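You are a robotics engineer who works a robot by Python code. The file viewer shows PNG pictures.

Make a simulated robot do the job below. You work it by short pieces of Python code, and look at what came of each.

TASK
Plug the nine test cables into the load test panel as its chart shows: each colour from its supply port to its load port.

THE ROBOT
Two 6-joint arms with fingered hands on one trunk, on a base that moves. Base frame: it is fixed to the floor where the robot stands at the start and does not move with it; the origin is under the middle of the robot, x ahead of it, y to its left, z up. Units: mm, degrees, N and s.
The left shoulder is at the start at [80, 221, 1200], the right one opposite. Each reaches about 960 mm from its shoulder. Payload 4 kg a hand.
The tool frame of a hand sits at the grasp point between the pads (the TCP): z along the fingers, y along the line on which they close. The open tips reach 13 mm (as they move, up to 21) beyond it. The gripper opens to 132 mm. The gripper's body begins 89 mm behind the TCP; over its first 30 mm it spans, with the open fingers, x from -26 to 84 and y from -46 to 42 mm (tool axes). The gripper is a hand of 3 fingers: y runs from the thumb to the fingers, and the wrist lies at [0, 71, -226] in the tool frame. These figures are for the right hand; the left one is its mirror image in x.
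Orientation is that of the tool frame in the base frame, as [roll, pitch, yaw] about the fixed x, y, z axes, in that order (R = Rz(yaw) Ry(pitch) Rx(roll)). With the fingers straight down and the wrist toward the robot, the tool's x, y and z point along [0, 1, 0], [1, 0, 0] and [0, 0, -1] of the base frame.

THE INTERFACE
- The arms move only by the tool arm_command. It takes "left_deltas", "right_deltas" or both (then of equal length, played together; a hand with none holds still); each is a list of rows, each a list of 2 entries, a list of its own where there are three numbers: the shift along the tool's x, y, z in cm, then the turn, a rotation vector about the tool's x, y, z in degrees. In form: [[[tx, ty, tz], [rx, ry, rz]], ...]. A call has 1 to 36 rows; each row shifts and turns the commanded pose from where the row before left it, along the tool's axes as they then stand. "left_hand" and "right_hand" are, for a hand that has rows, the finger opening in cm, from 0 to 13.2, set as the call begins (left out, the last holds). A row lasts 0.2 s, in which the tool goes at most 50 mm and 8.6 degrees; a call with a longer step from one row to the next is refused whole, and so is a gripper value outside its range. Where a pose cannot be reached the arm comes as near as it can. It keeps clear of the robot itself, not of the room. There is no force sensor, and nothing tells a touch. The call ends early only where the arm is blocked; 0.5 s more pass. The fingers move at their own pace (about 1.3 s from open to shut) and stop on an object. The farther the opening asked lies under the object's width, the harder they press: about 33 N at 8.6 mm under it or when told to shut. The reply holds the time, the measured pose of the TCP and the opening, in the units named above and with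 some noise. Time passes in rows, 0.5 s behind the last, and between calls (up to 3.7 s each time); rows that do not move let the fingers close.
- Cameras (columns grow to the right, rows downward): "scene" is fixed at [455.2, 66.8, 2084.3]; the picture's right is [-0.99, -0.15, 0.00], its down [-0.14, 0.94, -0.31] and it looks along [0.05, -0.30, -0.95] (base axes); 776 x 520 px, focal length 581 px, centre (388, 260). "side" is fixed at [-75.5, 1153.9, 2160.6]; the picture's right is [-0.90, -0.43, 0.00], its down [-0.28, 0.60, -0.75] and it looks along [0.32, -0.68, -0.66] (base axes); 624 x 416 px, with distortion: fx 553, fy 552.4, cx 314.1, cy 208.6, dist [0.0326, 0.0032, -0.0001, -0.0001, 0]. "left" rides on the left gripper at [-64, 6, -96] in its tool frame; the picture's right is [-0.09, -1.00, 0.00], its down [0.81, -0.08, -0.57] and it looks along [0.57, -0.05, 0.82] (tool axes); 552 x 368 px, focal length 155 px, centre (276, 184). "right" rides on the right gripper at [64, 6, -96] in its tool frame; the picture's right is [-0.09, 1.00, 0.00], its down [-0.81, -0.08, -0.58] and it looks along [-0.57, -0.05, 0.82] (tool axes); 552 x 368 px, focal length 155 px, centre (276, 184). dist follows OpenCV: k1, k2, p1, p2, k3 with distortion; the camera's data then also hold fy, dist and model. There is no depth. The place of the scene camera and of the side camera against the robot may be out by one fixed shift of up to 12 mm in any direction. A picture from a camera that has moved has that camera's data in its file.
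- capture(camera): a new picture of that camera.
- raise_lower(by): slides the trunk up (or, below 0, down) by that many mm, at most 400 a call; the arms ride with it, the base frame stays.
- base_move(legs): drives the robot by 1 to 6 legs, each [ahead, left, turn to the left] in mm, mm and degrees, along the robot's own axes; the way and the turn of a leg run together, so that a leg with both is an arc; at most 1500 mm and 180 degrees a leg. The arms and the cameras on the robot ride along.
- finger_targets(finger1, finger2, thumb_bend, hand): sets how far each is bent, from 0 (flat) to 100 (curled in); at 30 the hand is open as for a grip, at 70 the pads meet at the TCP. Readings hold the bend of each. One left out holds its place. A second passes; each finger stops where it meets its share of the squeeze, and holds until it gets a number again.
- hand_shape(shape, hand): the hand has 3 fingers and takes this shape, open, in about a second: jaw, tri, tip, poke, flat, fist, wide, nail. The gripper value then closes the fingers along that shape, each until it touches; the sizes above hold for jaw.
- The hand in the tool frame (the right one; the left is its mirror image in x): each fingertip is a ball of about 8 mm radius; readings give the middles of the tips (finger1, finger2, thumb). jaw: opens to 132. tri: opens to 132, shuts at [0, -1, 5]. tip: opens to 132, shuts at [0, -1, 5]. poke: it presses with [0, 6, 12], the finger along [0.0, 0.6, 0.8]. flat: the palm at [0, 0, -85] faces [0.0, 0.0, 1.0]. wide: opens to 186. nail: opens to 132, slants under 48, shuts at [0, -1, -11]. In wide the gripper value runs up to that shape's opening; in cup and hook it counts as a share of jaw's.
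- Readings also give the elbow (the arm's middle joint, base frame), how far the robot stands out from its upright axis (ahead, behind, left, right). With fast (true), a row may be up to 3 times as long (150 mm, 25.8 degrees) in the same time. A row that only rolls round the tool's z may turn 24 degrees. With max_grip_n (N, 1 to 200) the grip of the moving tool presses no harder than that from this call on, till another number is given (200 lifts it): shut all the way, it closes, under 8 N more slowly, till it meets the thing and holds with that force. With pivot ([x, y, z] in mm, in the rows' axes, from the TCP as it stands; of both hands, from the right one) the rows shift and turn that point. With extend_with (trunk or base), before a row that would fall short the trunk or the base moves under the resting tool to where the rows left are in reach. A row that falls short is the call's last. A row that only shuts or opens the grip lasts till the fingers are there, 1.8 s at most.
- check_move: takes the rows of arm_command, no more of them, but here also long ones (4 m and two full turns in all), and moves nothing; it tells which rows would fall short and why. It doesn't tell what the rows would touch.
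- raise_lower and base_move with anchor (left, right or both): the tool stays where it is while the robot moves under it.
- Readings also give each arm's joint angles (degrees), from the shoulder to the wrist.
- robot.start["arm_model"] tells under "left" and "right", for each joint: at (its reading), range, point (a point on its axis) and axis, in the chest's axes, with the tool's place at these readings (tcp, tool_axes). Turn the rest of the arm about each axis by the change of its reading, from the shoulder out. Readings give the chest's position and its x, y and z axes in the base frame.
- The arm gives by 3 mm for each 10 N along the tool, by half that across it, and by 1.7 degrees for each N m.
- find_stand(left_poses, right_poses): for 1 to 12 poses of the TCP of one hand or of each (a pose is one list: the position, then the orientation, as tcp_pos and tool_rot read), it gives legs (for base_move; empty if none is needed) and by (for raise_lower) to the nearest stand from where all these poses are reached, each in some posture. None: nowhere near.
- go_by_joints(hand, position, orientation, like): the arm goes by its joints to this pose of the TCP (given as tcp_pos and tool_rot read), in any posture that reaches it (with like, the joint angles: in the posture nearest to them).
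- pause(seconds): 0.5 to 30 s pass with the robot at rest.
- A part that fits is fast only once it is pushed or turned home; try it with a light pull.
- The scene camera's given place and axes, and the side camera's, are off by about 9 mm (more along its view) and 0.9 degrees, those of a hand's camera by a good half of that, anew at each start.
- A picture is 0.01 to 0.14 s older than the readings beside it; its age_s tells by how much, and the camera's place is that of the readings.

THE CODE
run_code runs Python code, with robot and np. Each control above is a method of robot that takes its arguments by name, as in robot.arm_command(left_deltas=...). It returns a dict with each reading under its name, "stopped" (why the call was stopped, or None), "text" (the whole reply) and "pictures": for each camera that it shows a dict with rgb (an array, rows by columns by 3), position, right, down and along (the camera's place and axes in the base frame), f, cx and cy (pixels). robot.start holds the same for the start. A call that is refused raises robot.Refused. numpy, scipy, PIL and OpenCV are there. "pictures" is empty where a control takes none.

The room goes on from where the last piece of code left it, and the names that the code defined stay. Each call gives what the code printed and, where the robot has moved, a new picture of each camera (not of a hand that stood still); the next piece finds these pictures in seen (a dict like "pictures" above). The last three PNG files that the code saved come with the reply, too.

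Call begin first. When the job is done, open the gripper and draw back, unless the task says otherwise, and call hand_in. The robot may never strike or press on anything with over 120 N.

Request:
begin()

```text
The code runs in /workdir/runs/start0.
time: 0.0
left_tcp_pos: [688.2, 442.6, 669.9]
left_tool_rot: [152.8, -9.5, 92.4]
left_grip_width: 131.9
left_shape: jaw
left_bend: [30.0, 30.0, 30.0]
left_fingertips: [[-11.1, 74.1, 5.3], [11.4, 74.0, 5.4], [0.1, -75.4, 3.9]]
left_joint angles: [17.8, 36.3, 0.0, 56.9, -12.6, -102.9, -16.2]
left_elbow: [319.3, 297.4, 917.4]
right_tcp_pos: [208.8, -268.6, 1326.5]
right_tool_rot: [-180.0, 0.0, 90.1]
right_grip_width: 131.9
right_shape: jaw
right_bend: [30.0, 30.0, 30.0]
right_fingertips: [[11.4, 73.7, 4.7], [-12.5, 74.3, 4.5], [0.1, -75.0, 4.0]]
right_joint angles: [13.8, 92.7, 0.0, 123.8, 9.1, 104.4, -8.4]
right_elbow: [439.3, -311.3, 1254.1]
trunk travel left (down, up): [-453.0, 387.0]
robot x, y, heading: [-2.1, -0.6, 0.2]
stands out: [769.0, 290.0, 465.0, 373.0]
chest position: [3.5, 0.3, 1200.7]
chest axes: [[1.0, 0.0, -0.0031], [0.0, 1.0, -0.0002], [0.0031, 0.0002, 1.0]]
at 0 s; pictures: scene, right, left, side
```

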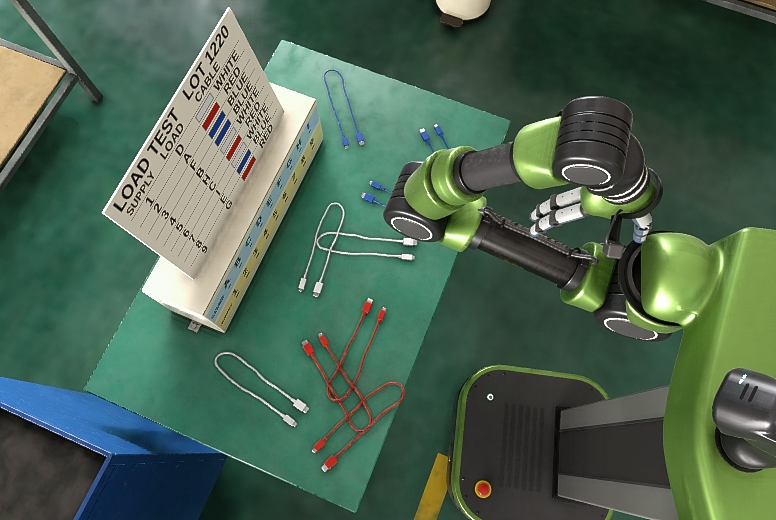

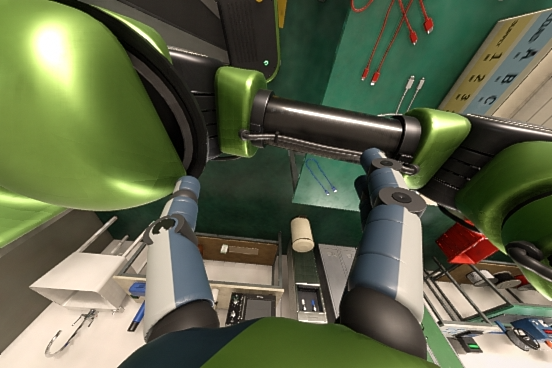

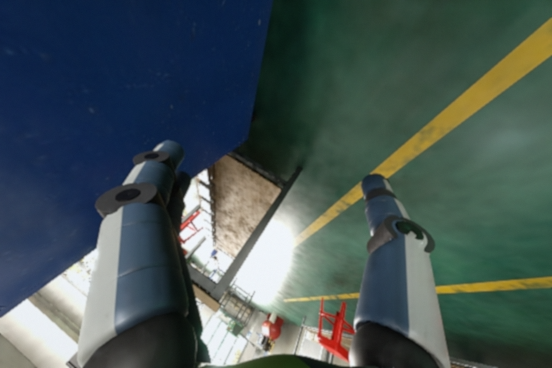

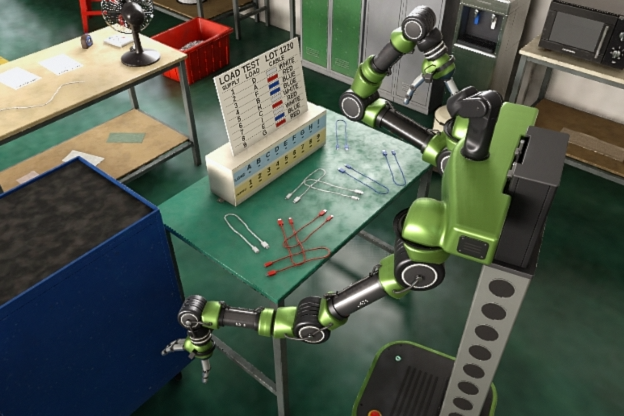

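```python
import numpy as np, cv2, json, os
from PIL import Image
print(robot.start.keys())
for k,v in robot.start.items():
    if k not in ('pictures','text'): print(k, v)
P=robot.start['pictures']
for k,v in P.items():
    print(k,{a:(b if a!='rgb' else b.shape) for a,b in v.items()})
def crop(img,x0,y0,x1,y1,s,name):
    im=Image.fromarray(np.asarray(img).astype(np.uint8)).crop((x0,y0,x1,y1))
    im=im.resize((int((x1-x0)*s),int((y1-y0)*s)),Image.LANCZOS); im.save(name)
crop(P['scene']['rgb'],90,0,340,340,4,'a.png')
crop(P['side']['rgb'],190,30,420,290,4,'b.png')
crop(P['scene']['rgb'],190,50,480,490,3,'c.png')
print(os.listdir('.'))
```

```text
dict_keys(['stopped', 'text', 'time', 'left_tcp_pos', 'left_tool_rot', 'left_grip_width', 'left_shape', 'left_bend', 'left_fingertips', 'left_joint angles', 'left_elbow', 'right_tcp_pos', 'right_tool_rot', 'right_grip_width', 'right_shape', 'right_bend', 'right_fingertips', 'right_joint angles', 'right_elbow', 'trunk travel left (down, up)', 'robot x, y, heading', 'stands out', 'chest position', 'chest axes', 'pictures', 'arm_model'])
stopped None
time 0.0
left_tcp_pos [688.2, 442.6, 669.9]
left_tool_rot [152.8, -9.5, 92.4]
left_grip_width 131.9
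left_shape jaw
left_bend [30.0, 30.0, 30.0]
left_fingertips [[-11.1, 74.1, 5.3], [11.4, 74.0, 5.4], [0.1, -75.4, 3.9]]
left_joint angles [17.8, 36.3, 0.0, 56.9, -12.6, -102.9, -16.2]
left_elbow [319.3, 297.4, 917.4]
right_tcp_pos [208.8, -268.6, 1326.5]
right_tool_rot [-180.0, 0.0, 90.1]
right_grip_width 131.9
right_shape jaw
right_bend [30.0, 30.0, 30.0]
right_fingertips [[11.4, 73.7, 4.7], [-12.5, 74.3, 4.5], [0.1, -75.0, 4.0]]
right_joint angles [13.8, 92.7, 0.0, 123.8, 9.1, 104.4, -8.4]
right_elbow [439.3, -311.3, 1254.1]
trunk travel left (down, up) [-453.0, 387.0]
robot x, y, heading [-2.1, -0.6, 0.2]
stands out [769.0, 290.0, 465.0, 373.0]
chest position [3.5, 0.3, 1200.7]
chest axes [[1.0, 0.0, -0.0031], [0.0, 1.0, -0.0002], [0.0031, 0.0002, 1.0]]
arm_model {'left': {'at': [17.79, 36.27, 0.0, 56.95, -12.63, -102.89, -16.21], 'range': [[-107.0, 107.0], [-66.0, 124.0], [0.0, 0.0], [2.0, 147.0], [-164.0, 164.0], [-115.0, 115.0], [-172.0, 172.0]], 'point': [[75.9, 220.6, 104.0], [76.2, 220.6, 0.4], [139.9, 241.0, -90.1], [317.5, 297.8, -278.7], [423.7, 331.8, -310.1], [644.7, 402.7, -296.4], [629.1, 413.3, -363.8]], 'axis': [[-0.0031, -0.0002, 1.0], [0.3055, -0.9522, 0.0008], [0.0, 0.0, 0.0], [0.3055, -0.9522, 0.0008], [-0.9505, -0.305, -0.0591], [0.3104, -0.9254, -0.2175], [0.2233, -0.1514, 0.9629]], 'slides': [False, False, False, False, False, False, False], 'tcp': [684.5, 442.6, -526.0], 'tool_axes': [[-0.0402, 0.9856, 0.1643], [0.8896, -0.0395, 0.455], [0.4549, 0.1645, -0.8752]]}, 'right': {'at': [13.84, 92.68, 0.0, 123.76, 9.1, 104.35, -8.43], 'range': [[-107.0, 107.0], [-66.0, 124.0], [0.0, 0.0], [2.0, 147.0], [-164.0, 164.0], [-115.0, 115.0], [-172.0, 172.0]], 'point': [[75.9, -221.1, 103.9], [76.2, -221.1, 0.3], [185.3, -247.9, 5.9], [438.0, -310.3, 56.9], [404.2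, -302.0, 167.4], [269.5, -269.0, 354.1], [224.8, -269.0, 300.2]], 'axis': [[0.0031, 0.0002, -1.0], [-0.2392, -0.971, -0.0009], [0.0, 0.0, 0.0], [-0.2392, -0.971, -0.0009], [-0.5793, 0.142, 0.8027], [-0.113, -0.9892, 0.0934], [-0.6385, 0.0003, -0.7696]], 'slides': [False, False, False, False, False, False, False], 'tcp': [200.0, -268.9, 128.1], 'tool_axes': [[0.0002, 1.0, 0.0003], [1.0, -0.0002, 0.0056], [0.0056, 0.0003, -1.0]]}}
scene {'position': array([ 455.2,   66.8, 2084.3]), 'right': array([-0.9891, -0.1474,  0.    ]), 'down': array([-0.1403,  0.9412, -0.3073]), 'along': array([ 0.0453, -0.3039, -0.9516]), 'f': 581.1, 'cx': 388.0, 'cy': 260.0, 'age_s': 0.071, 'rgb': (520, 776, 3)}
right {'position': array([ 215.4, -203.5, 1424.4]), 'right': array([ 0.9957, -0.0933,  0.0015]), 'down': array([-0.0772, -0.8144,  0.5751]), 'along': array([-0.0524, -0.5727, -0.8181]), 'f': 155.0, 'cx': 276.0, 'cy': 184.0, 'age_s': 0.049, 'rgb': (368, 552, 3)}
left {'position': array([653.5, 365. , 746.8]), 'right': array([-0.8845, -0.0512, -0.4638]), 'down': array([-0.3588,  0.71  ,  0.6059]), 'along': array([ 0.2982,  0.7023, -0.6464]), 'f': 155.0, 'cx': 276.0, 'cy': 184.0, 'age_s': 0.043, 'rgb': (368, 552, 3)}
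side {'position': array([ -75.5, 1153.9, 2160.6]), 'right': array([-0.903 , -0.4296,  0.    ]), 'down': array([-0.2843,  0.5976, -0.7497]), 'along': array([ 0.3221, -0.677 , -0.6617]), 'f': 553.0, 'cx': 314.1, 'cy': 208.6, 'fy': 552.4, 'dist': array([ 0.0326,  0.0032, -0.0001, -0.0001,  0.    ]), 'model': 'radial', 'age_s': 0.07, 'rgb': (416, 624, 3)}
['now.json', '.link', '.new', 'a.png', '.mark', 'c.png', '.shown', 'printed.txt', 'pics', 'b.png']
at 0 s; pictures: a.png, b.png, c.png
```

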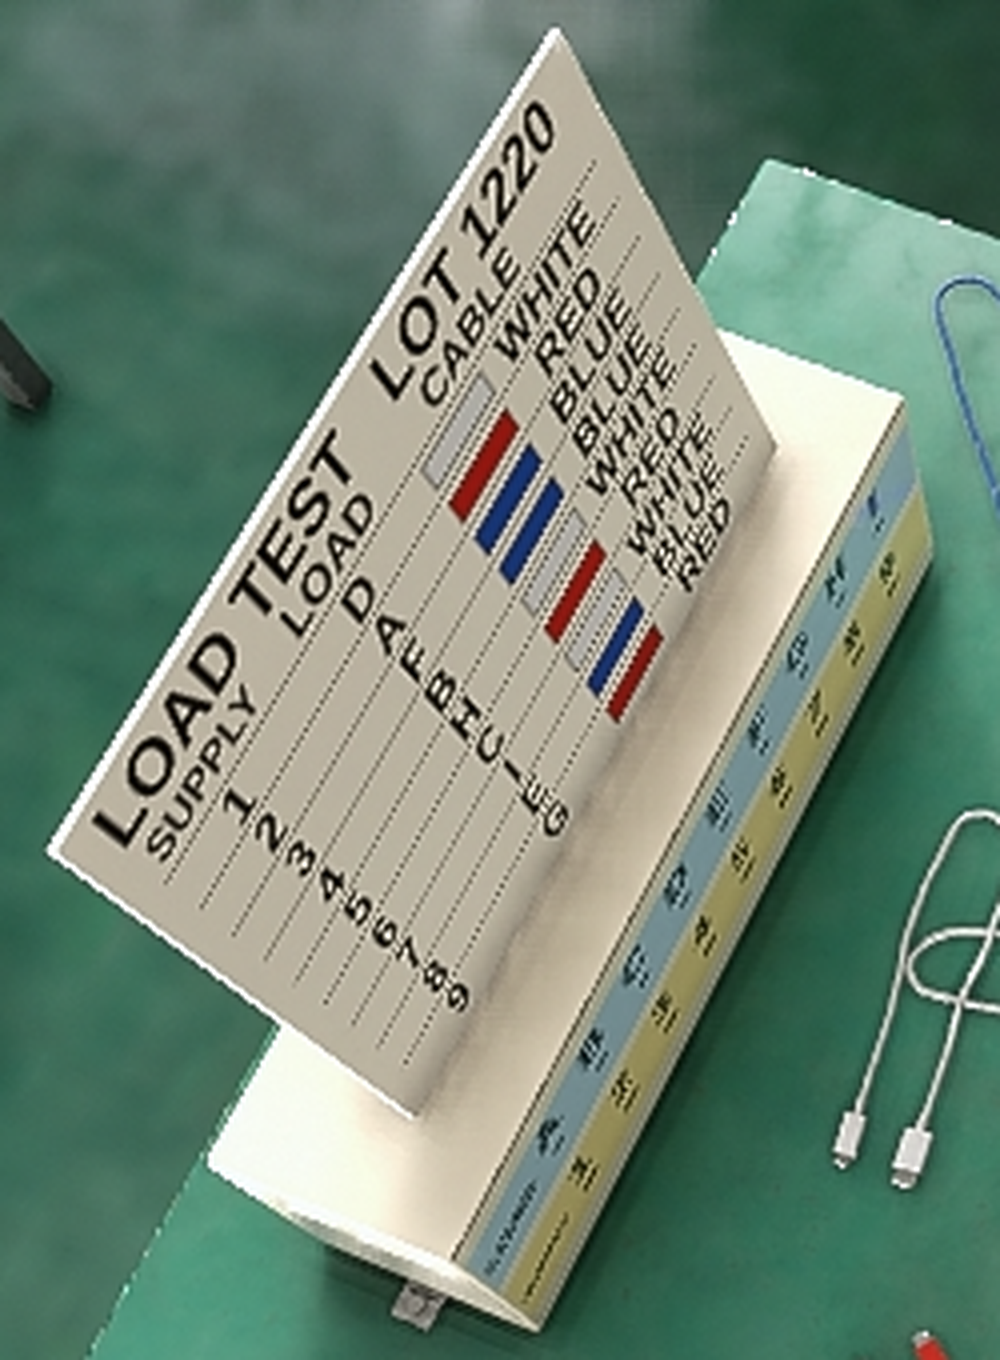

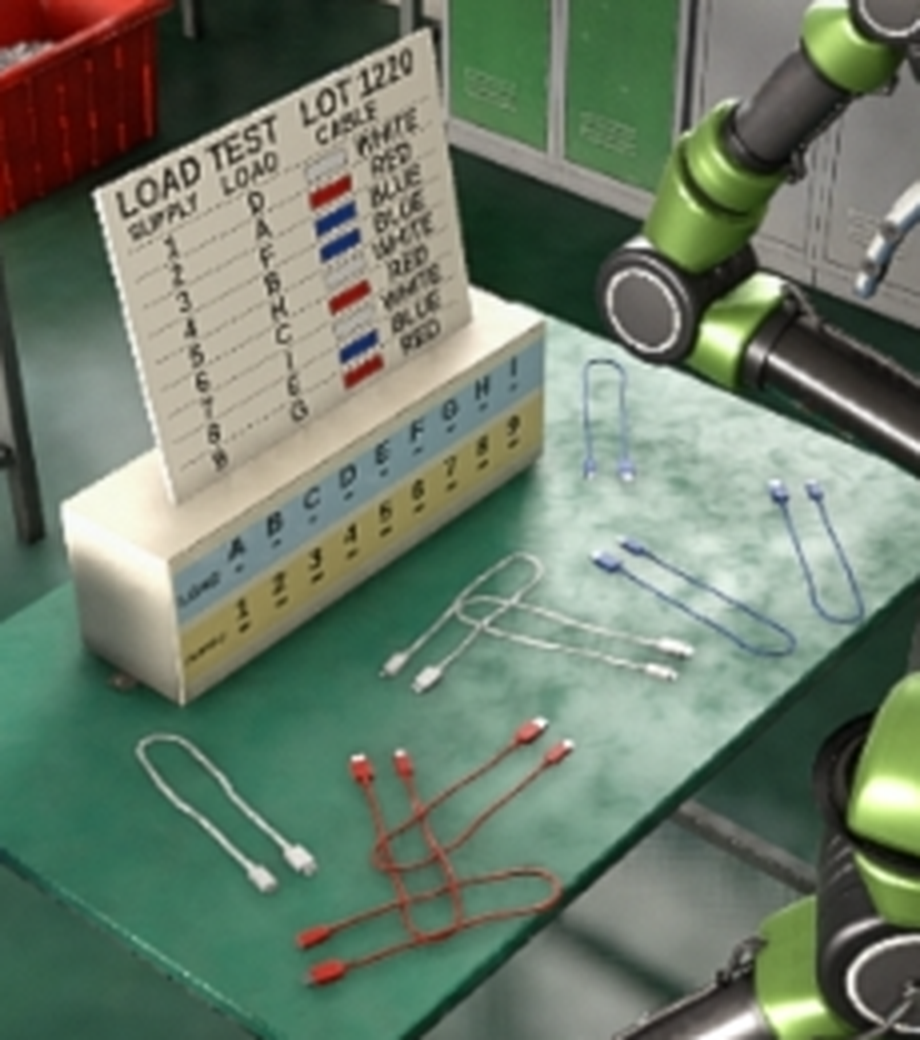

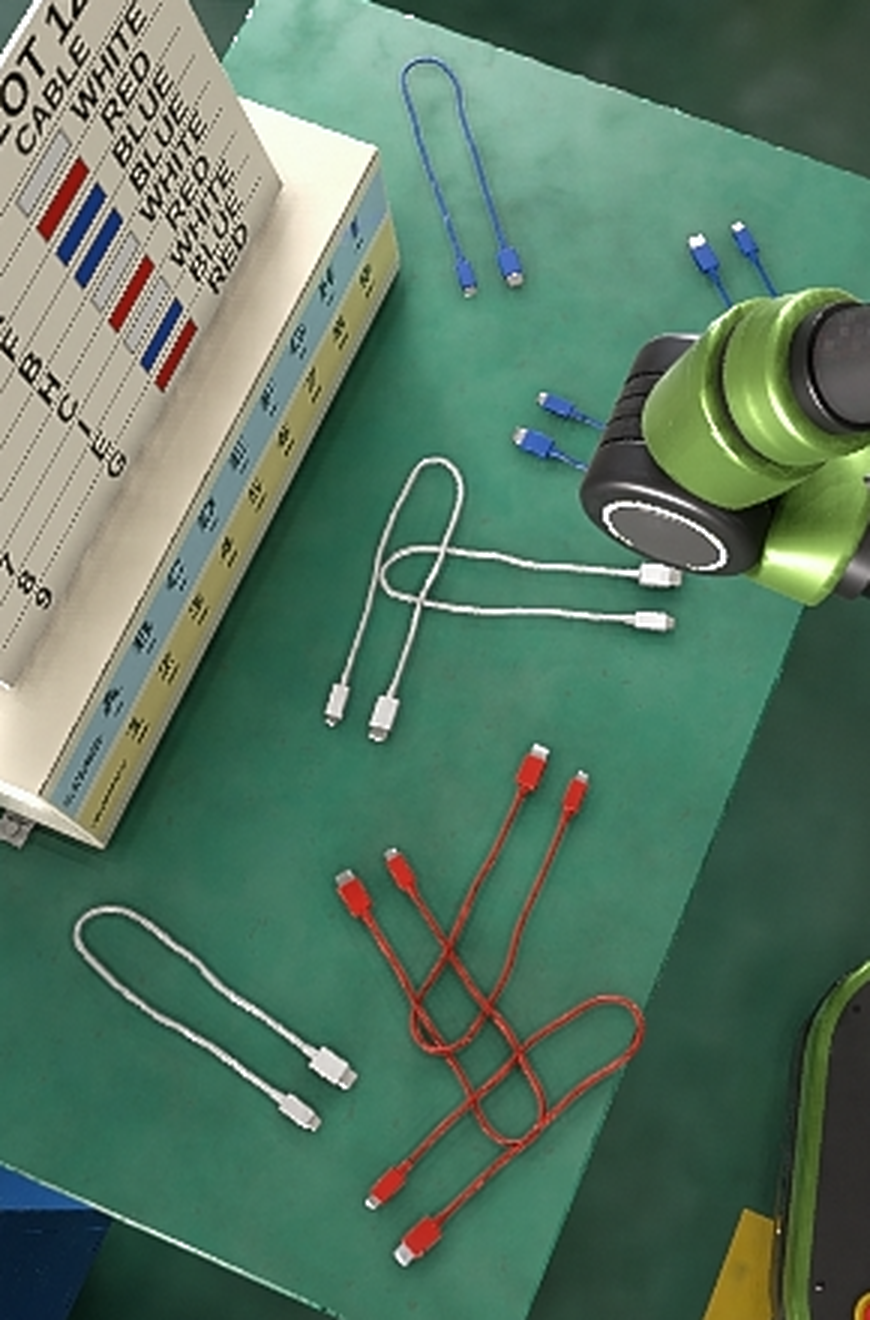

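```python
import time, datetime
from scipy.spatial.transform import Rotation as Rot
np.set_printoptions(precision=1,suppress=True,linewidth=160)
def ray(c,u,v):
    fx=c['f']; fy=c.get('fy',fx)
    if 'dist' in c and c['dist'] is not None:
        K=np.array([[fx,0,c['cx']],[0,fy,c['cy']],[0,0,1.]])
        x,y=cv2.undistortPoints(np.array([[[u,v]]],float),K,np.array(c['dist'],float))[0,0]
    else:
        x=(u-c['cx'])/fx; y=(v-c['cy'])/fy
    d=np.array(c['along'])+x*np.array(c['right'])+y*np.array(c['down'])
    return np.array(c['position'],float), d/np.linalg.norm(d)
def tri(obs):
    A=np.zeros((3,3)); b=np.zeros(3); rs=[]
    for c,u,v in obs:
        o,d=ray(c,u,v); M=np.eye(3)-np.outer(d,d); A+=M; b+=M@o; rs.append((o,M))
    p=np.linalg.solve(A,b)
    return p,[round(float(np.linalg.norm(M@(p-o))),1) for o,M in rs]
def onz(c,u,v,z):
    o,d=ray(c,u,v); return o+d*(z-o[2])/d[2]
def proj(c,p):
    p=np.asarray(p,float); q=p-np.array(c['position'])
    x=q@np.array(c['right']); y=q@np.array(c['down']); z=q@np.array(c['along'])
    x=x/z;y=y/z
    if 'dist' in c and c['dist'] is not None:
        k=c['dist']; r2=x*x+y*y; s=1+k[0]*r2+k[1]*r2*r2; x=x*s;y=y*s
    return np.stack([c['cx']+c['f']*x, c['cy']+c.get('fy',c['f'])*y],-1)
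S=P['scene'];D=P['side']
def a(u,v): return (S,90+u/4,v/4)
def b(u,v): return (D,190+u/4,30+v/4)
def c_(u,v): return (S,190+u/3,50+v/3)
pts={'panel front bottom left':(a(540,1332),b(182,703)),
'panel front top left':(a(455,1260),b(168,560)),
'panel front top right':(a(903,397),b(545,320)),
'panel front bot right':(a(935,550),b(542,462)),
'panel back top left':(a(208,1160),b(63,505)),
'chart top left':(a(47,852),b(97,190)),
'chart top right':(a(556,28),b(432,28)),
'chart bot left':(a(415,1117),b(176,503)),
'chart bot right':(a(777,447),b(472,320)),
'port1':(a(590,1178),b(244,627)),
'port9':(a(897,583),b(513,446)),
'portA':(a(556,1146),b(239,568)),
'portI':(a(880,524),b(514,388)),
'table corner near left':((S,356,512),(D,279,302)),
'redA':(c_(533,768),b(530,731)),
'whiteA':(c_(332,1067),b(298,858)),
'blueA':(c_(511,264),b(626,468)),
'blueA2':(c_(705,258),b(779,491)),
}
for k,v in pts.items(): print(k,*tri(v))
```

```text
panel front bottom left [ 850.2 -118.1  809.4] [2.3, 2.3]
panel front top left [ 849.1 -122.7  973.3] [2.4, 2.4]
panel front top right [ 721.6 -636.3  968.5] [0.3, 0.3]
panel front bot right [ 725.  -643.8  787.3] [0.4, 0.4]
panel back top left [ 982.4 -155.   970.1] [1.1, 1.1]
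chart top left [ 932.  -201.3 1274.7] [1.6, 1.6]
chart top right [ 828.1 -602.3 1272.4] [1.5, 1.5]
chart bot left [ 882.1 -188.9  981.6] [1.3, 1.3]
chart bot right [ 781.1 -588.5  979.2] [0.3, 0.3]
port1 [ 830.1 -200.5  847.1] [1.1, 1.1]
port9 [ 733.5 -589.6  839.3] [1.2, 1.2]
portA [ 829.5 -199.6  918. ] [0.4, 0.4]
portI [ 732.8 -587.3  912.4] [0.1, 0.1]
table corner near left [501.  200.5 790.7] [0.7, 0.7]
redA [ 546.3 -227.   804. ] [0.9, 0.9]
whiteA [654.6  11.  807.6] [2.5, 2.5]
blueA [ 629.9 -645.8  806.7] [0.9, 0.9]
blueA2 [ 471.  -676.6  805.4] [2.2, 2.2]
at 0 s; pictures: none, as the robot has not moved
```

```python
for n,(u,v) in {'t near left':(356,512),'t near right':(509,121),'t far right':(282,41),'t far left':(84,391)}.items(): print(n,onz(S,u,v,800))
print('cab corner top', *tri([(S,105,455),(D,160,208)]))
print('cab corner top2', *tri([(S,107,456),(D,158,206)]))
print('base front', onz(S,450,470,300),onz(S,460,385,300), *tri([(S,490,396),(D,398,358)]))
AM=robot.start['arm_model']
def rodr(a,t):
    a=np.asarray(a,float); a=a/np.linalg.norm(a); return Rot.from_rotvec(a*t).as_matrix()
JI=[0,1,3,4,5,6]
def fk(hand,q,full=False):
    m=AM[hand]; T=np.eye(4); pts=[]
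    for j in JI:
        R=rodr(m['axis'][j],np.radians(q[j]-m['at'][j])); p=np.array(m['point'][j])
        pts.append((T[:3,:3]@p+T[:3,3], T[:3,:3]@np.array(m['axis'][j])))
        M=np.eye(4); M[:3,:3]=R; M[:3,3]=p-R@p; T=T@M
    E=np.eye(4); U,_,V=np.linalg.svd(np.array(m['tool_axes']).T); E[:3,:3]=U@V; E[:3,3]=m['tcp']
    return (T@E,pts) if full else T@E
for h in ['left','right']:
    T,pts=fk(h,[0]*7,True)
    print(h); 
    with np.printoptions(precision=3):
        print(T)
        for p,ax in pts: print(p,ax)
import inspect
print([m for m in dir(robot) if not m.startswith('_')])
```

```text
t near left [501.3 199.8 800. ]
t near right [ 269.3 -751.9  800. ]
t far right [ 883.3 -903.9  800. ]
t far left [1123.4   48.4  800. ]
cab corner top [956.1 153.4 976.1] [3.3, 3.3]
cab corner top2 [953.3 156.  985.5] [2.1, 2.1]
base front [268.9 101.2 300. ] [ 266.8 -143.1  300. ] [ 165.8 -129.7  250.9] [0.8, 0.8]
left
[[  -0.       0.764    0.645  170.02 ]
 [   1.       0.       0.     220.684]
 [   0.       0.645   -0.764 -934.522]
 [   0.       0.       0.       1.   ]]
[ 75.9 220.6 104. ] [-0.003 -0.     1.   ]
[ 76.195 220.607   0.4  ] [-0. -1. -0.]
[ 115.373  220.681 -374.496] [-0. -1. -0.]
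[  77.769  220.655 -484.07 ] [-0.003 -0.     1.   ]
[  78.435  220.667 -716.567] [-0. -1. -0.]
[  78.682  220.665 -786.556] [-0.003 -0.     1.   ]
right
[[  -0.       0.764    0.645  169.966]
 [   1.      -0.       0.    -220.86 ]
 [   0.       0.645   -0.764 -934.733]
 [   0.       0.       0.       1.   ]]
[  75.9 -221.1  103.9] [ 0.003  0.    -1.   ]
[  76.206 -221.104    0.3  ] [ 0. -1. -0.]
[ 115.372 -221.062 -374.567] [ 0. -1. -0.]
[  77.751 -220.971 -484.14 ] [ 0.003  0.    -1.   ]
[  78.458 -220.947 -716.712] [ 0. -1. -0.]
[  78.697 -220.952 -786.735] [ 0.003  0.    -1.   ]
['Refused', 'start']
at 0 s; pictures: none, as the robot has not moved
```

```python
Z=[[0,0,0],[0,0,0]]
ims=[]
for sh in ['jaw','tri','tip','nail']:
    r=robot.hand_shape(shape=sh,hand='right')
    for w in [4.0,3.0,1.8,1.1,0]:
        r=robot.arm_command(right_deltas=[Z],right_hand=w)
        print(sh,w,r['time'],r['right_grip_width'],r['right_bend'],r['right_fingertips'],r['right_tcp_pos'],r['right_tool_rot'], list(r['pictures'].keys()))
        if w in (3.0,1.1): ims.append(robot.capture(camera='right')['pictures']['right']['rgb'])
print(r['text'])
rows=[np.hstack([i[100:368,130:420] for i in ims[k::2]]) for k in range(2)]
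Image.fromarray(np.vstack(rows)).save('a.png')
```

```text
jaw 4.0 3.6 39.5 [58.0, 58.0, 58.0] [[12.4, 28.0, 5.1], [-12.7, 27.6, 4.8], [-0.5, -28.6, 4.0]] [207.2, -267.7, 1326.7] [-179.9, 0.0, 90.1] []
jaw 3.0 4.8 27.6 [61.0, 61.0, 62.0] [[12.1, 22.1, 5.4], [-12.3, 22.1, 6.1], [-0.7, -22.5, 4.1]] [207.2, -267.7, 1326.7] [-179.9, 0.0, 90.1] []
jaw 1.8 5.8 17.5 [65.0, 65.0, 65.0] [[12.6, 15.8, 4.7], [-11.8, 16.0, 4.5], [0.4, -17.8, 4.0]] [207.2, -267.7, 1326.7] [-179.9, 0.0, 90.1] []
jaw 1.1 6.7 10.5 [68.0, 68.0, 67.0] [[12.0, 11.8, 3.9], [-11.8, 11.0, 3.7], [-0.4, -11.0, 3.0]] [207.3, -267.7, 1326.7] [-179.9, 0.0, 90.1] []
jaw 0 7.8 0.0 [74.0, 74.0, 75.0] [[12.3, 0.5, 2.0], [-12.0, 0.1, 2.3], [0.9, 2.2, -0.8]] [207.2, -267.7, 1326.7] [-179.9, 0.0, 90.1] []
tri 4.0 10.9 38.6 [58.0, 58.0, 58.0] [[12.2, 27.9, 5.0], [-11.9, 27.8, 5.2], [-0.6, -28.7, 4.0]] [207.2, -267.7, 1326.7] [-179.9, 0.0, 90.1] []
tri 3.0 12.1 28.6 [61.0, 61.0, 61.0] [[12.8, 22.0, 4.4], [-12.3, 22.3, 5.3], [0.7, -23.9, 4.1]] [207.3, -267.7, 1326.7] [-179.9, 0.0, 90.1] []
tri 1.8 12.9 18.0 [65.0, 65.0, 64.0] [[12.6, 17.1, 4.6], [-12.0, 16.9, 5.3], [0.6, -17.8, 3.7]] [207.2, -267.7, 1326.7] [-179.9, 0.0, 90.1] []
tri 1.1 13.9 10.3 [67.0, 67.0, 67.0] [[11.8, 12.4, 4.9], [-12.1, 13.0, 4.4], [0.0, -13.8, 4.3]] [207.2, -267.7, 1326.7] [-179.9, 0.0, 90.1] []
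tri 0 15.1 0.0 [74.0, 74.0, 75.0] [[11.2, -0.9, 2.2], [-11.5, -1.2, 1.5], [0.6, 2.0, -0.3]] [207.2, -267.7, 1326.7] [-179.9, 0.0, 90.1] []
tip 4.0 18.1 39.3 [58.0, 58.0, 58.0] [[12.4, 27.4, 5.2], [-12.6, 27.4, 5.0], [0.0, -29.2, 4.2]] [207.2, -267.7, 1326.7] [-179.9, 0.0, 90.1] []
tip 3.0 19.1 28.4 [61.0, 61.0, 62.0] [[11.6, 22.7, 5.1], [-11.2, 22.7, 5.3], [0.7, -22.0, 3.3]] [207.3, -267.7, 1326.7] [-179.9, 0.0, 90.1] []
tip 1.8 19.9 18.6 [65.0, 65.0, 64.0] [[11.8, 16.6, 5.0], [-11.6, 17.1, 5.1], [0.2, -17.4, 3.9]] [207.2, -267.7, 1326.7] [-179.9, 0.0, 90.1] []
tip 1.1 21.1 10.5 [67.0, 67.0, 67.0] [[12.1, 12.8, 5.4], [-11.5, 13.1, 5.3], [0.6, -14.9, 3.7]] [207.3, -267.7, 1326.7] [-179.9, 0.0, 90.1] []
tip 0 22.1 0.0 [74.0, 74.0, 75.0] [[11.9, 0.7, 1.8], [-12.2, -0.3, 1.9], [0.4, 3.2, -1.5]] [207.2, -267.7, 1326.7] [-179.9, 0.0, 90.1] []
nail 4.0 25.1 39.3 [62.0, 62.0, 48.0] [[11.5, 27.7, -10.7], [-11.8, 27.7, -10.6], [0.1, -27.8, -12.1]] [207.2, -267.7, 1326.7] [-179.9, 0.0, 90.1] []
nail 3.0 25.9 27.6 [68.0, 68.0, 48.0] [[11.8, 20.7, -12.2], [-12.5, 21.2, -12.5], [-0.9, -21.3, -13.8]] [207.2, -267.7, 1326.7] [-179.9, 0.0, 90.1] []
nail 1.8 26.9 18.0 [70.0, 70.0, 50.0] [[11.8, 17.1, -10.2], [-12.1, 16.9, -11.2], [-0.2, -17.6, -12.1]] [207.3, -267.7, 1326.7] [-179.9, 0.0, 90.1] []
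nail 1.1 27.9 10.9 [72.0, 72.0, 54.0] [[11.5, 12.8, -10.6], [-12.5, 13.2, -11.1], [-0.5, -12.8, -11.4]] [207.2, -267.7, 1326.7] [-179.9, 0.0, 90.1] []
nail 0 28.9 0.0 [78.0, 78.0, 63.0] [[12.5, 1.4, -14.0], [-11.6, 0.9, -14.2], [0.0, 0.0, -17.7]] [207.2, -267.7, 1326.7] [-179.9, 0.0, 90.1] []
time: 28.9
left_tcp_pos: [688.1, 442.6, 669.8]
left_tool_rot: [152.9, -9.5, 92.4]
left_grip_width: 131.9
left_shape: jaw
left_bend: [30.0, 30.0, 30.0]
left_fingertips: [[-11.1, 74.1, 5.3], [11.4, 74.0, 5.4], [0.1, -75.4, 3.9]]
left_joint angles: [17.8, 36.3, 0.0, 56.9, -12.6, -102.9, -16.2]
left_elbow: [320.0, 297.2, 923.0]
right_tcp_pos: [207.2, -267.7, 1326.7]
right_tool_rot: [-179.9, 0.0, 90.1]
right_grip_width: 0.0
right_shape: nail
right_bend: [78.0, 78.0, 63.0]
right_fingertips: [[12.5, 1.4, -14.0], [-11.6, 0.9, -14.2], [0.0, 0.0, -17.7]]
right_joint angles: [13.9, 92.8, 0.0, 123.8, 9.1, 104.2, -8.5]
right_elbow: [440.8, -307.0, 1257.1]
right joints allow a turn about the tool's z of: [130.0, -90.0]
trunk travel left (down, up): [-453.0, 387.0]
robot x, y, heading: [-2.1, -0.6, 0.2]
stands out: [769.0, 290.0, 465.0, 373.0]
chest position: [3.4, 0.3, 1200.7]
chest axes: [[1.0, 0.0, -0.0031], [0.0, 1.0, -0.0002], [0.0031, 0.0002, 1.0]]
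at 29 s; pictures: scene, right, side, a.png
```

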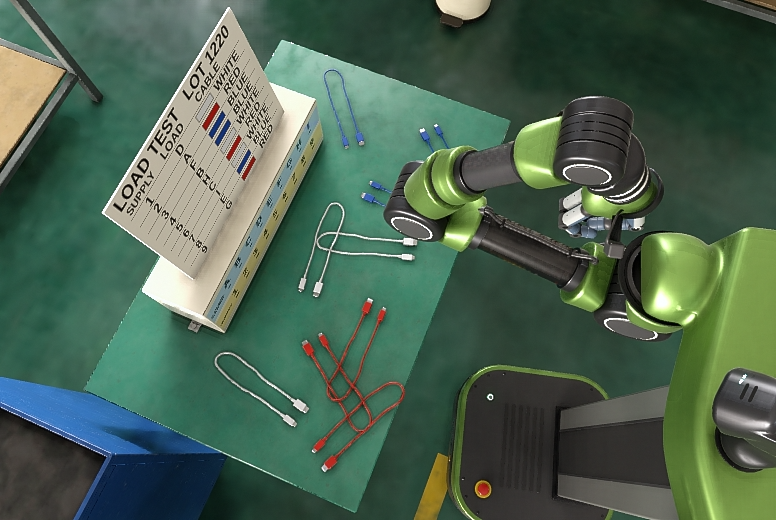

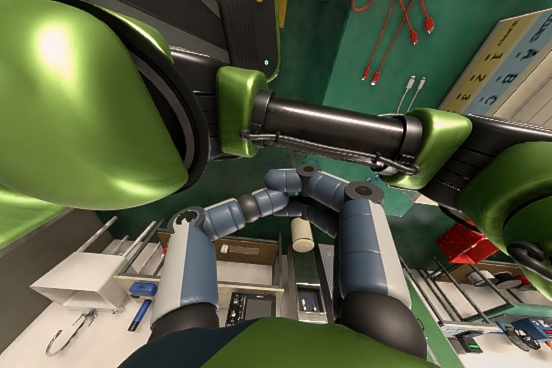

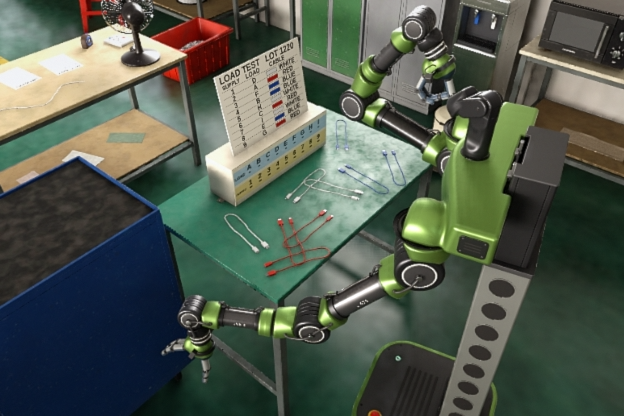

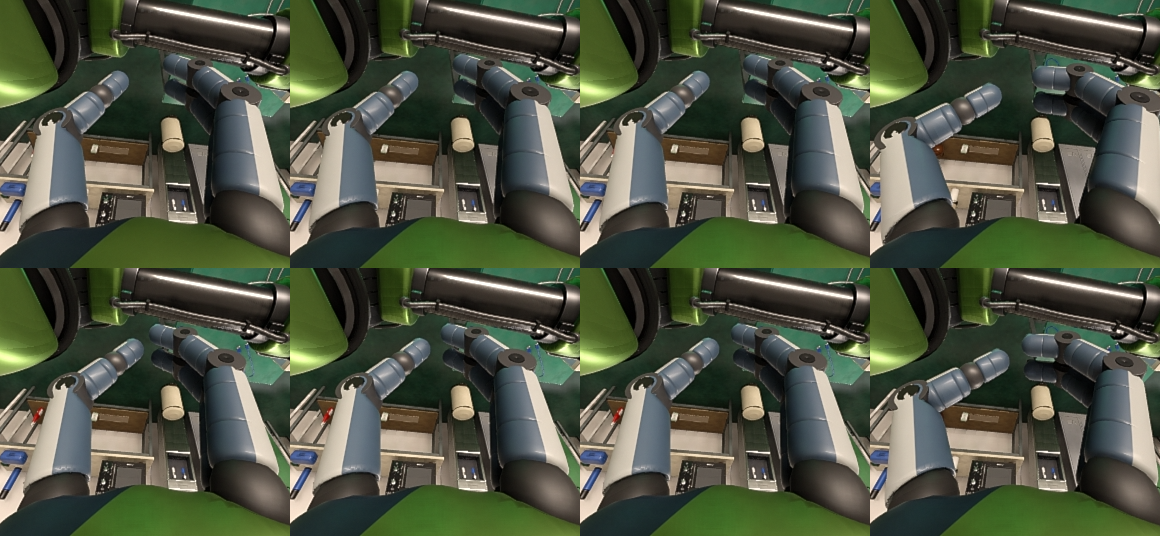

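```python
from scipy.optimize import least_squares
last=r
def upd(r):
    global last
    last=r; return r
def Rm(rpy): return Rot.from_euler('xyz',rpy,degrees=True).as_matrix()
def rpy(R): return Rot.from_matrix(R).as_euler('xyz',degrees=True)
def pose(h,r=None):
    r=r or last
    return np.array(r[h+'_tcp_pos'],float), Rm(r[h+'_tool_rot'])
def chest(r=None):
    r=r or last
    T=np.eye(4); U_,_,V_=np.linalg.svd(np.array(r['chest axes']).T); T[:3,:3]=U_@V_; T[:3,3]=r['chest position']; return T
# analytic-ish IK
Z0={h:fk(h,[0]*7,True) for h in ['left','right']}
def ik_all(h,p,R,C):
    Tt=np.eye(4); Tt[:3,:3]=R; Tt[:3,3]=p; Tc=np.linalg.inv(C)@Tt
    T0,pts=Z0[h]; ax=[a/np.linalg.norm(a) for _,a in pts]
    W0=pts[4][0]; wl=T0[:3,:3].T@(W0-T0[:3,3]); W=Tc[:3,:3]@wl+Tc[:3,3]
    Sh=pts[1][0]; d=W-Sh; sg=np.sign(ax[0][2])
    out=[]
    e=pts[2][0]-Sh; f=W0-pts[2][0]; L1=np.hypot(e[0],e[2]); L2=np.hypot(f[0],f[2])
    a1=np.arctan2(e[0],-e[2]); a2=np.arctan2(f[0],-f[2])
    for back in (0,1):
        yaw=np.arctan2(d[1],d[0]); rr=np.hypot(d[0],d[1])
        if back: yaw=(yaw+2*np.pi)%(2*np.pi)-np.pi; rr=-rr
        Dd=np.hypot(rr,d[2]); cs=(Dd**2-L1**2-L2**2)/(2*L1*L2)
        if abs(cs)>1: continue
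        be=np.arccos(cs); al=np.arctan2(rr,-d[2])-np.arctan2(L2*np.sin(be),L1+L2*np.cos(be))
        q0=yaw*sg; q1=al-a1; q3=be+a1-a2
        R3=rodr(ax[0],q0)@rodr(ax[1],q1)@rodr(ax[2],q3)
        M=R3.T@Tc[:3,:3]@T0[:3,:3].T
        B=np.array([np.cross(ax[4],ax[3]),ax[4],ax[3]]).T
        U_,_,V_=np.linalg.svd(B);B=U_@V_
        e_=Rot.from_matrix(B.T@M@B).as_euler('ZYZ')
        for s in (0,1):
            w=e_.copy()
            if s: w=np.array([w[0]+np.pi,-w[1],w[2]+np.pi])
            w=(w+np.pi)%(2*np.pi)-np.pi
            q=np.degrees([q0,q1,0,q3,*w])
            rg=np.array(AM[h]['range']); mg=np.minimum(q-rg[:,0],rg[:,1]-q)[JI].min()
            out.append((mg,q))
    return sorted(out,key=lambda t:-t[0])
for h in ['left','right']:
    print(ik_all(h,*pose(h),chest())[:2], last[h+'_joint angles'])
YAW=np.radians(-13.85)
U=np.array([np.cos(YAW),np.sin(YAW),0]);V=np.array([-np.sin(YAW),np.cos(YAW),0]);ZZ=np.array([0,0,1.])
O=np.array([782.,-394,0]); RP=np.array([U,V,ZZ]).T
def W(u,v=None,z=None):
    q=np.array([u,v,z],float) if v is not None else np.asarray(u,float)
    return O+q@RP.T
def Pn(p): return (np.asarray(p,float)-O)@RP
def Rdown(az,tilt=0):
    # tool z down; tool x at azimuth az (deg, panel frame); tilt about tool y (fingers swing toward +x)
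    x=RP@np.array([np.cos(np.radians(az)),np.sin(np.radians(az)),0]); z=-ZZ; y=np.cross(z,x)
    return np.array([x,y,z]).T@rodr([0,1,0],np.radians(tilt))
def Cat(u,v,z):
    T=np.eye(4);T[:3,:3]=RP;T[:3,3]=W(u,v,z);return T
for cz in [1250,1350,1450]:
  print('chest z',cz)
  for az in range(0,360,45):
    s=''
    for (u,v,z) in [(-30,200,845),(-30,-200,845),(-200,0,805),(-380,200,805),(-330,-300,805)]:
        o=ik_all('right',W(u,v,z),Rdown(az),Cat(-600,100,cz))
        s+=' | '+(str(np.round(o[0][1][JI]).astype(int))+' %d'%o[0][0] if o else 'none')
    print(az,s)
```

```text
[(np.float64(12.723308055984148), array([  17.6,   36.8,    0. ,   55.5,  -12.7, -102.3,  -15.8])), (np.float64(-3.3495640652058682), array([ 17.6,  36.8,   0. ,  55.5, 167.3, 102.3, 164.2]))] [17.8, 36.3, 0.0, 56.9, -12.6, -102.9, -16.2]
[(np.float64(10.265929604088612), array([ 13.3,  92.1,   0. , 123.7,   8.9, 104.7,  -8.1])), (np.float64(-7.090438375545034), array([  13.3,   92.1,    0. ,  123.7, -171.1, -104.7,  171.9]))] [13.9, 92.8, 0.0, 123.8, 9.1, 104.2, -8.5]
chest z 1250
0  | [-27  32  85  35 -95 127] 20 | [  17   26   94 -133  123  -81] -8 | [  -9   -3  126   42 -110  119] 5 | [-60  -9 132  19 -87 155] 15 | [  52   -4  128 -133  148 -107] -32
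45  | [ -26   40   69 -137  117  -91] -1 | [  13   33   83 -143  146 -123] -30 | [ -11    5  117 -131  136  -92] -20 | [ -54   -2  125   42 -109  119] 5 | [  43   -2  125 -176  163 -175] -48
90  | [ -30   49   54   27 -136   44] -20 | [   8   34   80  -12 -154  -17] -38 | [ -17    9  111 -151  157 -140] -42 | [ -56    6  116 -131  135  -92] -20 | [ 34  -4 127 134 150 110] -35
135  | [-34  51  50 169 140 164] -24 | [   3   30   87  -45 -137  -76] -22 | [-25   9 112 147 156 134] -40 | [ -62   10  110   29 -157   41] -41 | [ 28 -11 134 131 125  78] -10
180  | [-38  45  61 141 127 110] -11 | [   1   23   99  -44 -113 -113] 1 | [-31   4 118 131 133  89] -18 | [ -70   10  111  -32 -156  -45] -40 | [ 29 -20 141 145  98  49] 5
225  | [ -40   36   78  -41 -105 -109] 10 | [   4   17  109  -25  -93 -148] 21 | [ -32   -3  127  -41 -108 -121] 7 | [-76   5 117 131 133  89] -18 | [  42  -25  145   -2  -80 -177] -5
270  | [ -37   28   90  -23  -85 -148] 24 | [ 11  15 112   7 -87 171] 0 | [ -26  -10  133  -16  -86 -159] 13 | [-77  -2 126 139 108  59] 7 | [  55  -21  142 -148   95  -45] 5
315  | [-31  27  93   9 -81 168] 3 | [  16   19  105   35 -100  133] 14 | [-15 -10 133  19 -88 155] 14 | [ -71   -9  132  -16  -86 -158] 13 | [  58  -12  135   48 -123  104] -7
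chest z 1350
0  | [-27  28  74  35 -83 118] 32 | [  17   22   83 -138  112  -93] 2 | [  -9   -8  113 -140   97  -73] 18 | [-60 -14 119  20 -70 149] 22 | [  52  -10  115 -147  134 -125] -19
45  | [ -26   38   56 -141  105 -101] 9 | [  13   29   72   28 -133   45] -18 | [ -11    0  105 -140  124 -107] -8 | [ -54   -7  113 -140   96  -73] 18 | [  43   -7  112 -178  146 -177] -30
90  | [ -30   50   35 -159  119 -146] -4 | [   8   31   69   -8 -139  -12] -24 | [ -17    5   99 -162  142 -152] -27 | [ -56    1  104 -140  123 -107] -8 | [ 34  -9 115 149 136 129] -21
135  | [ -34   54   27   -8 -120  -12] -5 | [  3  27  76 144 126 116] -10 | [-25   5 100 159 141 148] -26 | [ -62    6   98   18 -142   28] -26 | [ 28 -16 121 138 112  93] 2
180  | [-38  44  46 147 114 121] 1 | [   1   18   88  -41 -102 -102] 12 | [-31   0 106 140 121 104] -6 | [ -70    6   99  -20 -141  -32] -25 | [  29  -25  127  -35  -82 -121] 20
225  | [ -40   33   66  -40  -94 -100] 21 | [   4   11   99  -26  -79 -141] 31 | [-32  -8 114 141  94  70] 20 | [ -76    1  105  -40 -121  -76] -6 | [  42  -29  130   -2  -61 -176] -4
270  | [ -37   24   79  -24  -72 -142] 30 | [ 11   9 101   7 -71 170] 2 | [ -26  -15  120  -17  -69 -153] 18 | [-77  -7 113 141  94  70] 20 | [ 55 -25 127  33 -79 125] 19
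315  | [-31  23  82  10 -66 166] 6 | [ 16  14  95  34 -88 124] 27 | [-15 -15 120  20 -70 149] 23 | [ -71  -14  119  -17  -69 -153] 18 | [  58  -17  121   41 -109   90] 5
chest z 1450
0  | [-27  29  55  38 -69 108] 46 | [  17   22   67 -141  100 -104] 15 | [ -9  -8  97  40 -84  96] 31 | [-60 -14 102  23 -55 142] 29 | [  52  -10   99 -153  120 -135] -4
45  | [-26  46  25  38 -87  64] 22 | [  13   30   53 -158  117 -144] -2 | [ -11    0   89   35 -110   62] 4 | [-54  -7  96  40 -83  97] 31 | [  43   -7   96    1 -129    2] -14
90  | none | [   8   33   49   -6 -121   -9] -6 | [ -17    5   83   14 -126   21] -10 | [ -56    1   88   35 -110   62] 5 | [ 34  -9  98 155 121 139] -6
135  | none | [   3   27   58  -31 -112  -53] 3 | [-25   5  83 164 125 155] -10 | [ -62    6   82 -166  126 -158] -10 | [  28  -16  104  -39 -100  -76] 15
180  | none | [  1  18  73 -40 -90 -91] 25 | [ -31   -1   89  -36 -108  -65] 6 | [-70   6  82 164 125 155] -9 | [  29  -24  110  -37  -69 -111] 37
225  | [-40  35  45 -41 -79 -87] 35 | [   4   10   84  -28  -64 -133] 38 | [-32  -9  98 -39 -81 -99] 34 | [-76   0  88 145 108 115] 6 | [  42  -28  113   -3  -44 -176] -3
270  | [ -37   25   62  -28  -57 -134] 38 | [ 11   7  87   8 -55 167] 4 | [ -26  -15  103  -20  -53 -147] 24 | [-77  -8  97 -39 -81 -99] 29 | [ 55 -25 110  36 -65 115] 36
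315  | [-31  22  66  12 -50 162] 9 | [ 16  12  80  36 -74 114] 40 | [-15 -15 103  23 -55 142] 30 | [ -71  -14  103  -20  -53 -147] 25 | [ 58 -17 105  39 -97  79] 18
at 29 s; pictures: none, as the robot has not moved
```

```python
def show(r=None,hs=('left','right')):
    r=r or last
    print('t',r['time'],'stopped',r['stopped'],'base',r['robot x, y, heading'],'chest',r['chest position'])
    for h in hs:
        p,R=pose(h,r); print(' ',h,'panel',Pn(p),'rot',r[h+'_tool_rot'],'w',r[h+'_grip_width'],'q',r[h+'_joint angles'])
upd(robot.raise_lower(by=250)); show()
for h,p in [('left',[420,330,1120]),('right',[420,-330,1120])]:
    R=Rm([180,0,-90])
    o=ik_all(h,np.array(p),R,chest()); print(h,o[:2])
```

```text
t 34.9 stopped None base [-2.1, -0.6, 0.2] chest [5.3, 0.1, 1449.9]
  left panel [-291.5  790.6  918.7] rot [152.9, -9.5, 92.4] w 131.9 q [17.8, 36.1, 0.0, 57.2, -12.7, -103.0, -16.3]
  right panel [-588.3  -15.1 1575.8] rot [-179.9, 0.0, 90.1] w 0.0 q [14.0, 92.7, 0.0, 124.0, 9.2, 104.0, -8.5]
left [(np.float64(4.546036495317395), array([  22.2,    5.1,    0. ,  141.9,   14.8, -108.5,  167.5])), (np.float64(-1.1766442249938223), array([  22.2,    5.1,    0. ,  141.9, -165.2,  108.5,  -12.5]))]
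right [(np.float64(4.506527347700853), array([  22.1,    5. ,    0. ,  141.9,   14.8, -108.5,  167.5])), (np.float64(-1.2040825678317049), array([  22.1,    5. ,    0. ,  141.9, -165.2,  108.5,  -12.5]))]
at 35 s; pictures: scene, right, left, side
```

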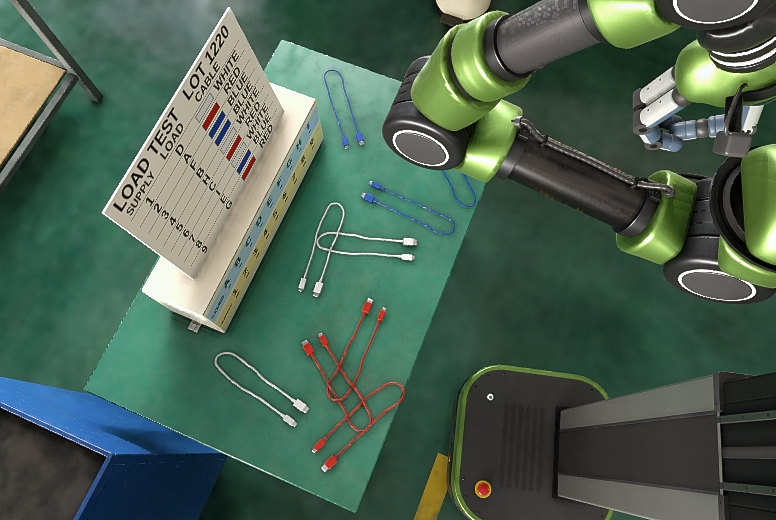

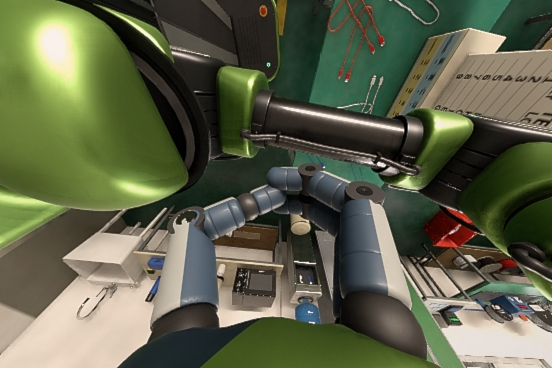

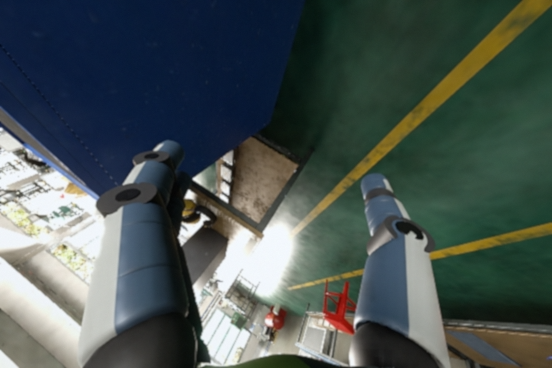

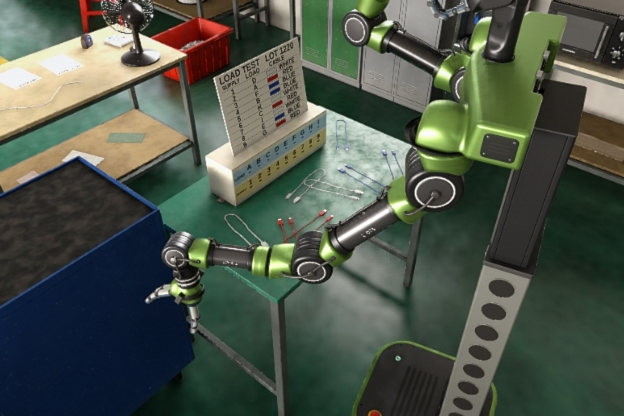

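```python
def bestq(h,p,R,C=None,near=None):
    o=ik_all(h,p,R,C if C is not None else chest())
    o=[t for t in o if t[1][5]<0 and abs(t[1][0])<107] or o
    return o[0] if o else (None,None)
def gj(h,p,R,like=None):
    if like is None: like=bestq(h,p,R)[1]
    return upd(robot.go_by_joints(hand=h,position=[float(x) for x in p],orientation=[float(x) for x in rpy(R)],like=[float(x) for x in like]))
pl=np.array([400,350,1000.]);Rl=Rdown(14)
pr=np.array([380,-300,1050.]);Rr=Rdown(194)
print(bestq('left',pl,Rl),bestq('right',pr,Rr))
for h,p,R in [('left',pl,Rl),('right',pr,Rr)]:
    try: gj(h,p,R); show()
    except robot.Refused as e: print(h,'refused',e)
```

```text
(np.float64(6.568199436460716), array([  10.4,   -3.4,    0. ,  126. ,  -41.8, -108.4, -119.1])) (np.float64(-5.072343770603453), array([   1.6,   -2.8,    0. ,  135. ,  -47.9, -120.1, -121.3]))
t 40.7 stopped None base [-2.1, -0.6, 0.2] chest [3.7, -1.0, 1450.5]
  left panel [-550.   631.1 1000.2] rot [179.9, 0.2, 0.1] w 131.9 q [10.6, -3.5, 0.0, 126.2, -41.6, -108.5, -119.2]
  right panel [-588.   -16.5 1576.7] rot [-179.9, 0.0, 90.1] w 0.0 q [13.9, 92.7, 0.0, 123.8, 9.1, 104.2, -8.4]
right refused it found no way there; nothing moved
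at 41 s; pictures: scene, left, side
```

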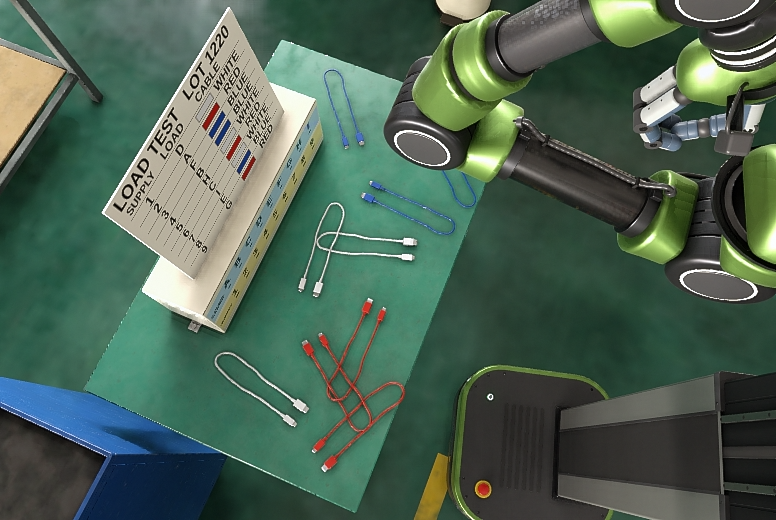

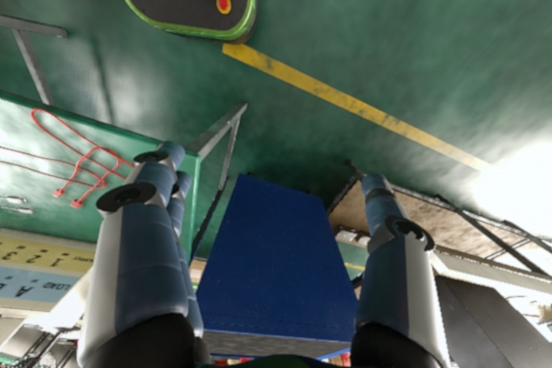

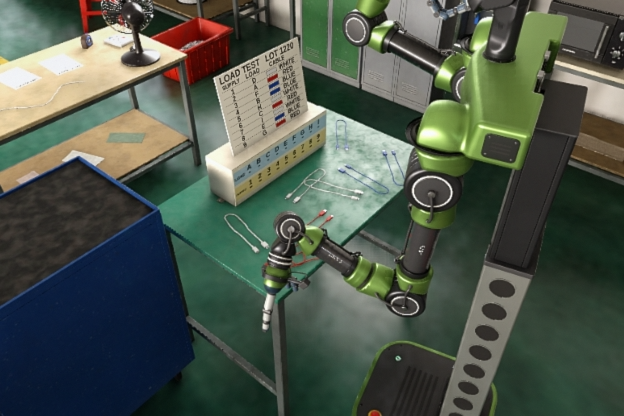

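```python
def fkw(h,q,C=None):
    T=(C if C is not None else chest())@fk(h,q); return T[:3,3],T[:3,:3]
pr=np.array([500,-330,1000.]);Rr=Rdown(205)
mg,qt=bestq('right',pr,Rr);print(mg,qt)
q0=np.array(last['right_joint angles'])
for s in [0.25,0.5,0.75,1]:
    q=q0+(qt-q0)*s; print(q,fkw('right',q)[0])
try:
    gj('right',pr,Rr); show()
except robot.Refused as e:
    print(e)
    for s in [0.3,0.7,1]:
        q=q0+(qt-q0)*s
        try: gj('right',*fkw('right',q),like=q); show()
        except robot.Refused as e: print(s,e); break
```

```text
11.772251610480566 [   5.4    8.6    0.   111.7  -39.3 -103.2 -121.8]
[ 11.8  71.7   0.  120.8  -3.   52.3 -36.8] [ 196.6 -179.5 1738.9]
[  9.7  50.6   0.  117.8 -15.1   0.5 -65.1] [ 535.3 -208.5 1787. ]
[  7.5  29.6   0.  114.7 -27.2 -51.4 -93.5] [ 759.1 -310.7 1392.7]
[   5.4    8.6    0.   111.7  -39.3 -103.2 -121.8] [ 500.  -329.9 1000. ]
t 50.6 stopped None base [-2.1, -0.6, 0.2] chest [3.2, -0.7, 1450.5]
  left panel [-550.1  631.2 1000.2] rot [179.8, 0.2, 0.1] w 131.9 q [10.5, -3.5, 0.0, 126.2, -41.6, -108.5, -119.2]
  right panel [-288.5   -5.9 1000.4] rot [179.9, -0.2, -168.7] w 0.0 q [5.8, 8.5, 0.0, 112.1, -39.1, -103.3, -122.4]
at 51 s; pictures: scene, right, side
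```

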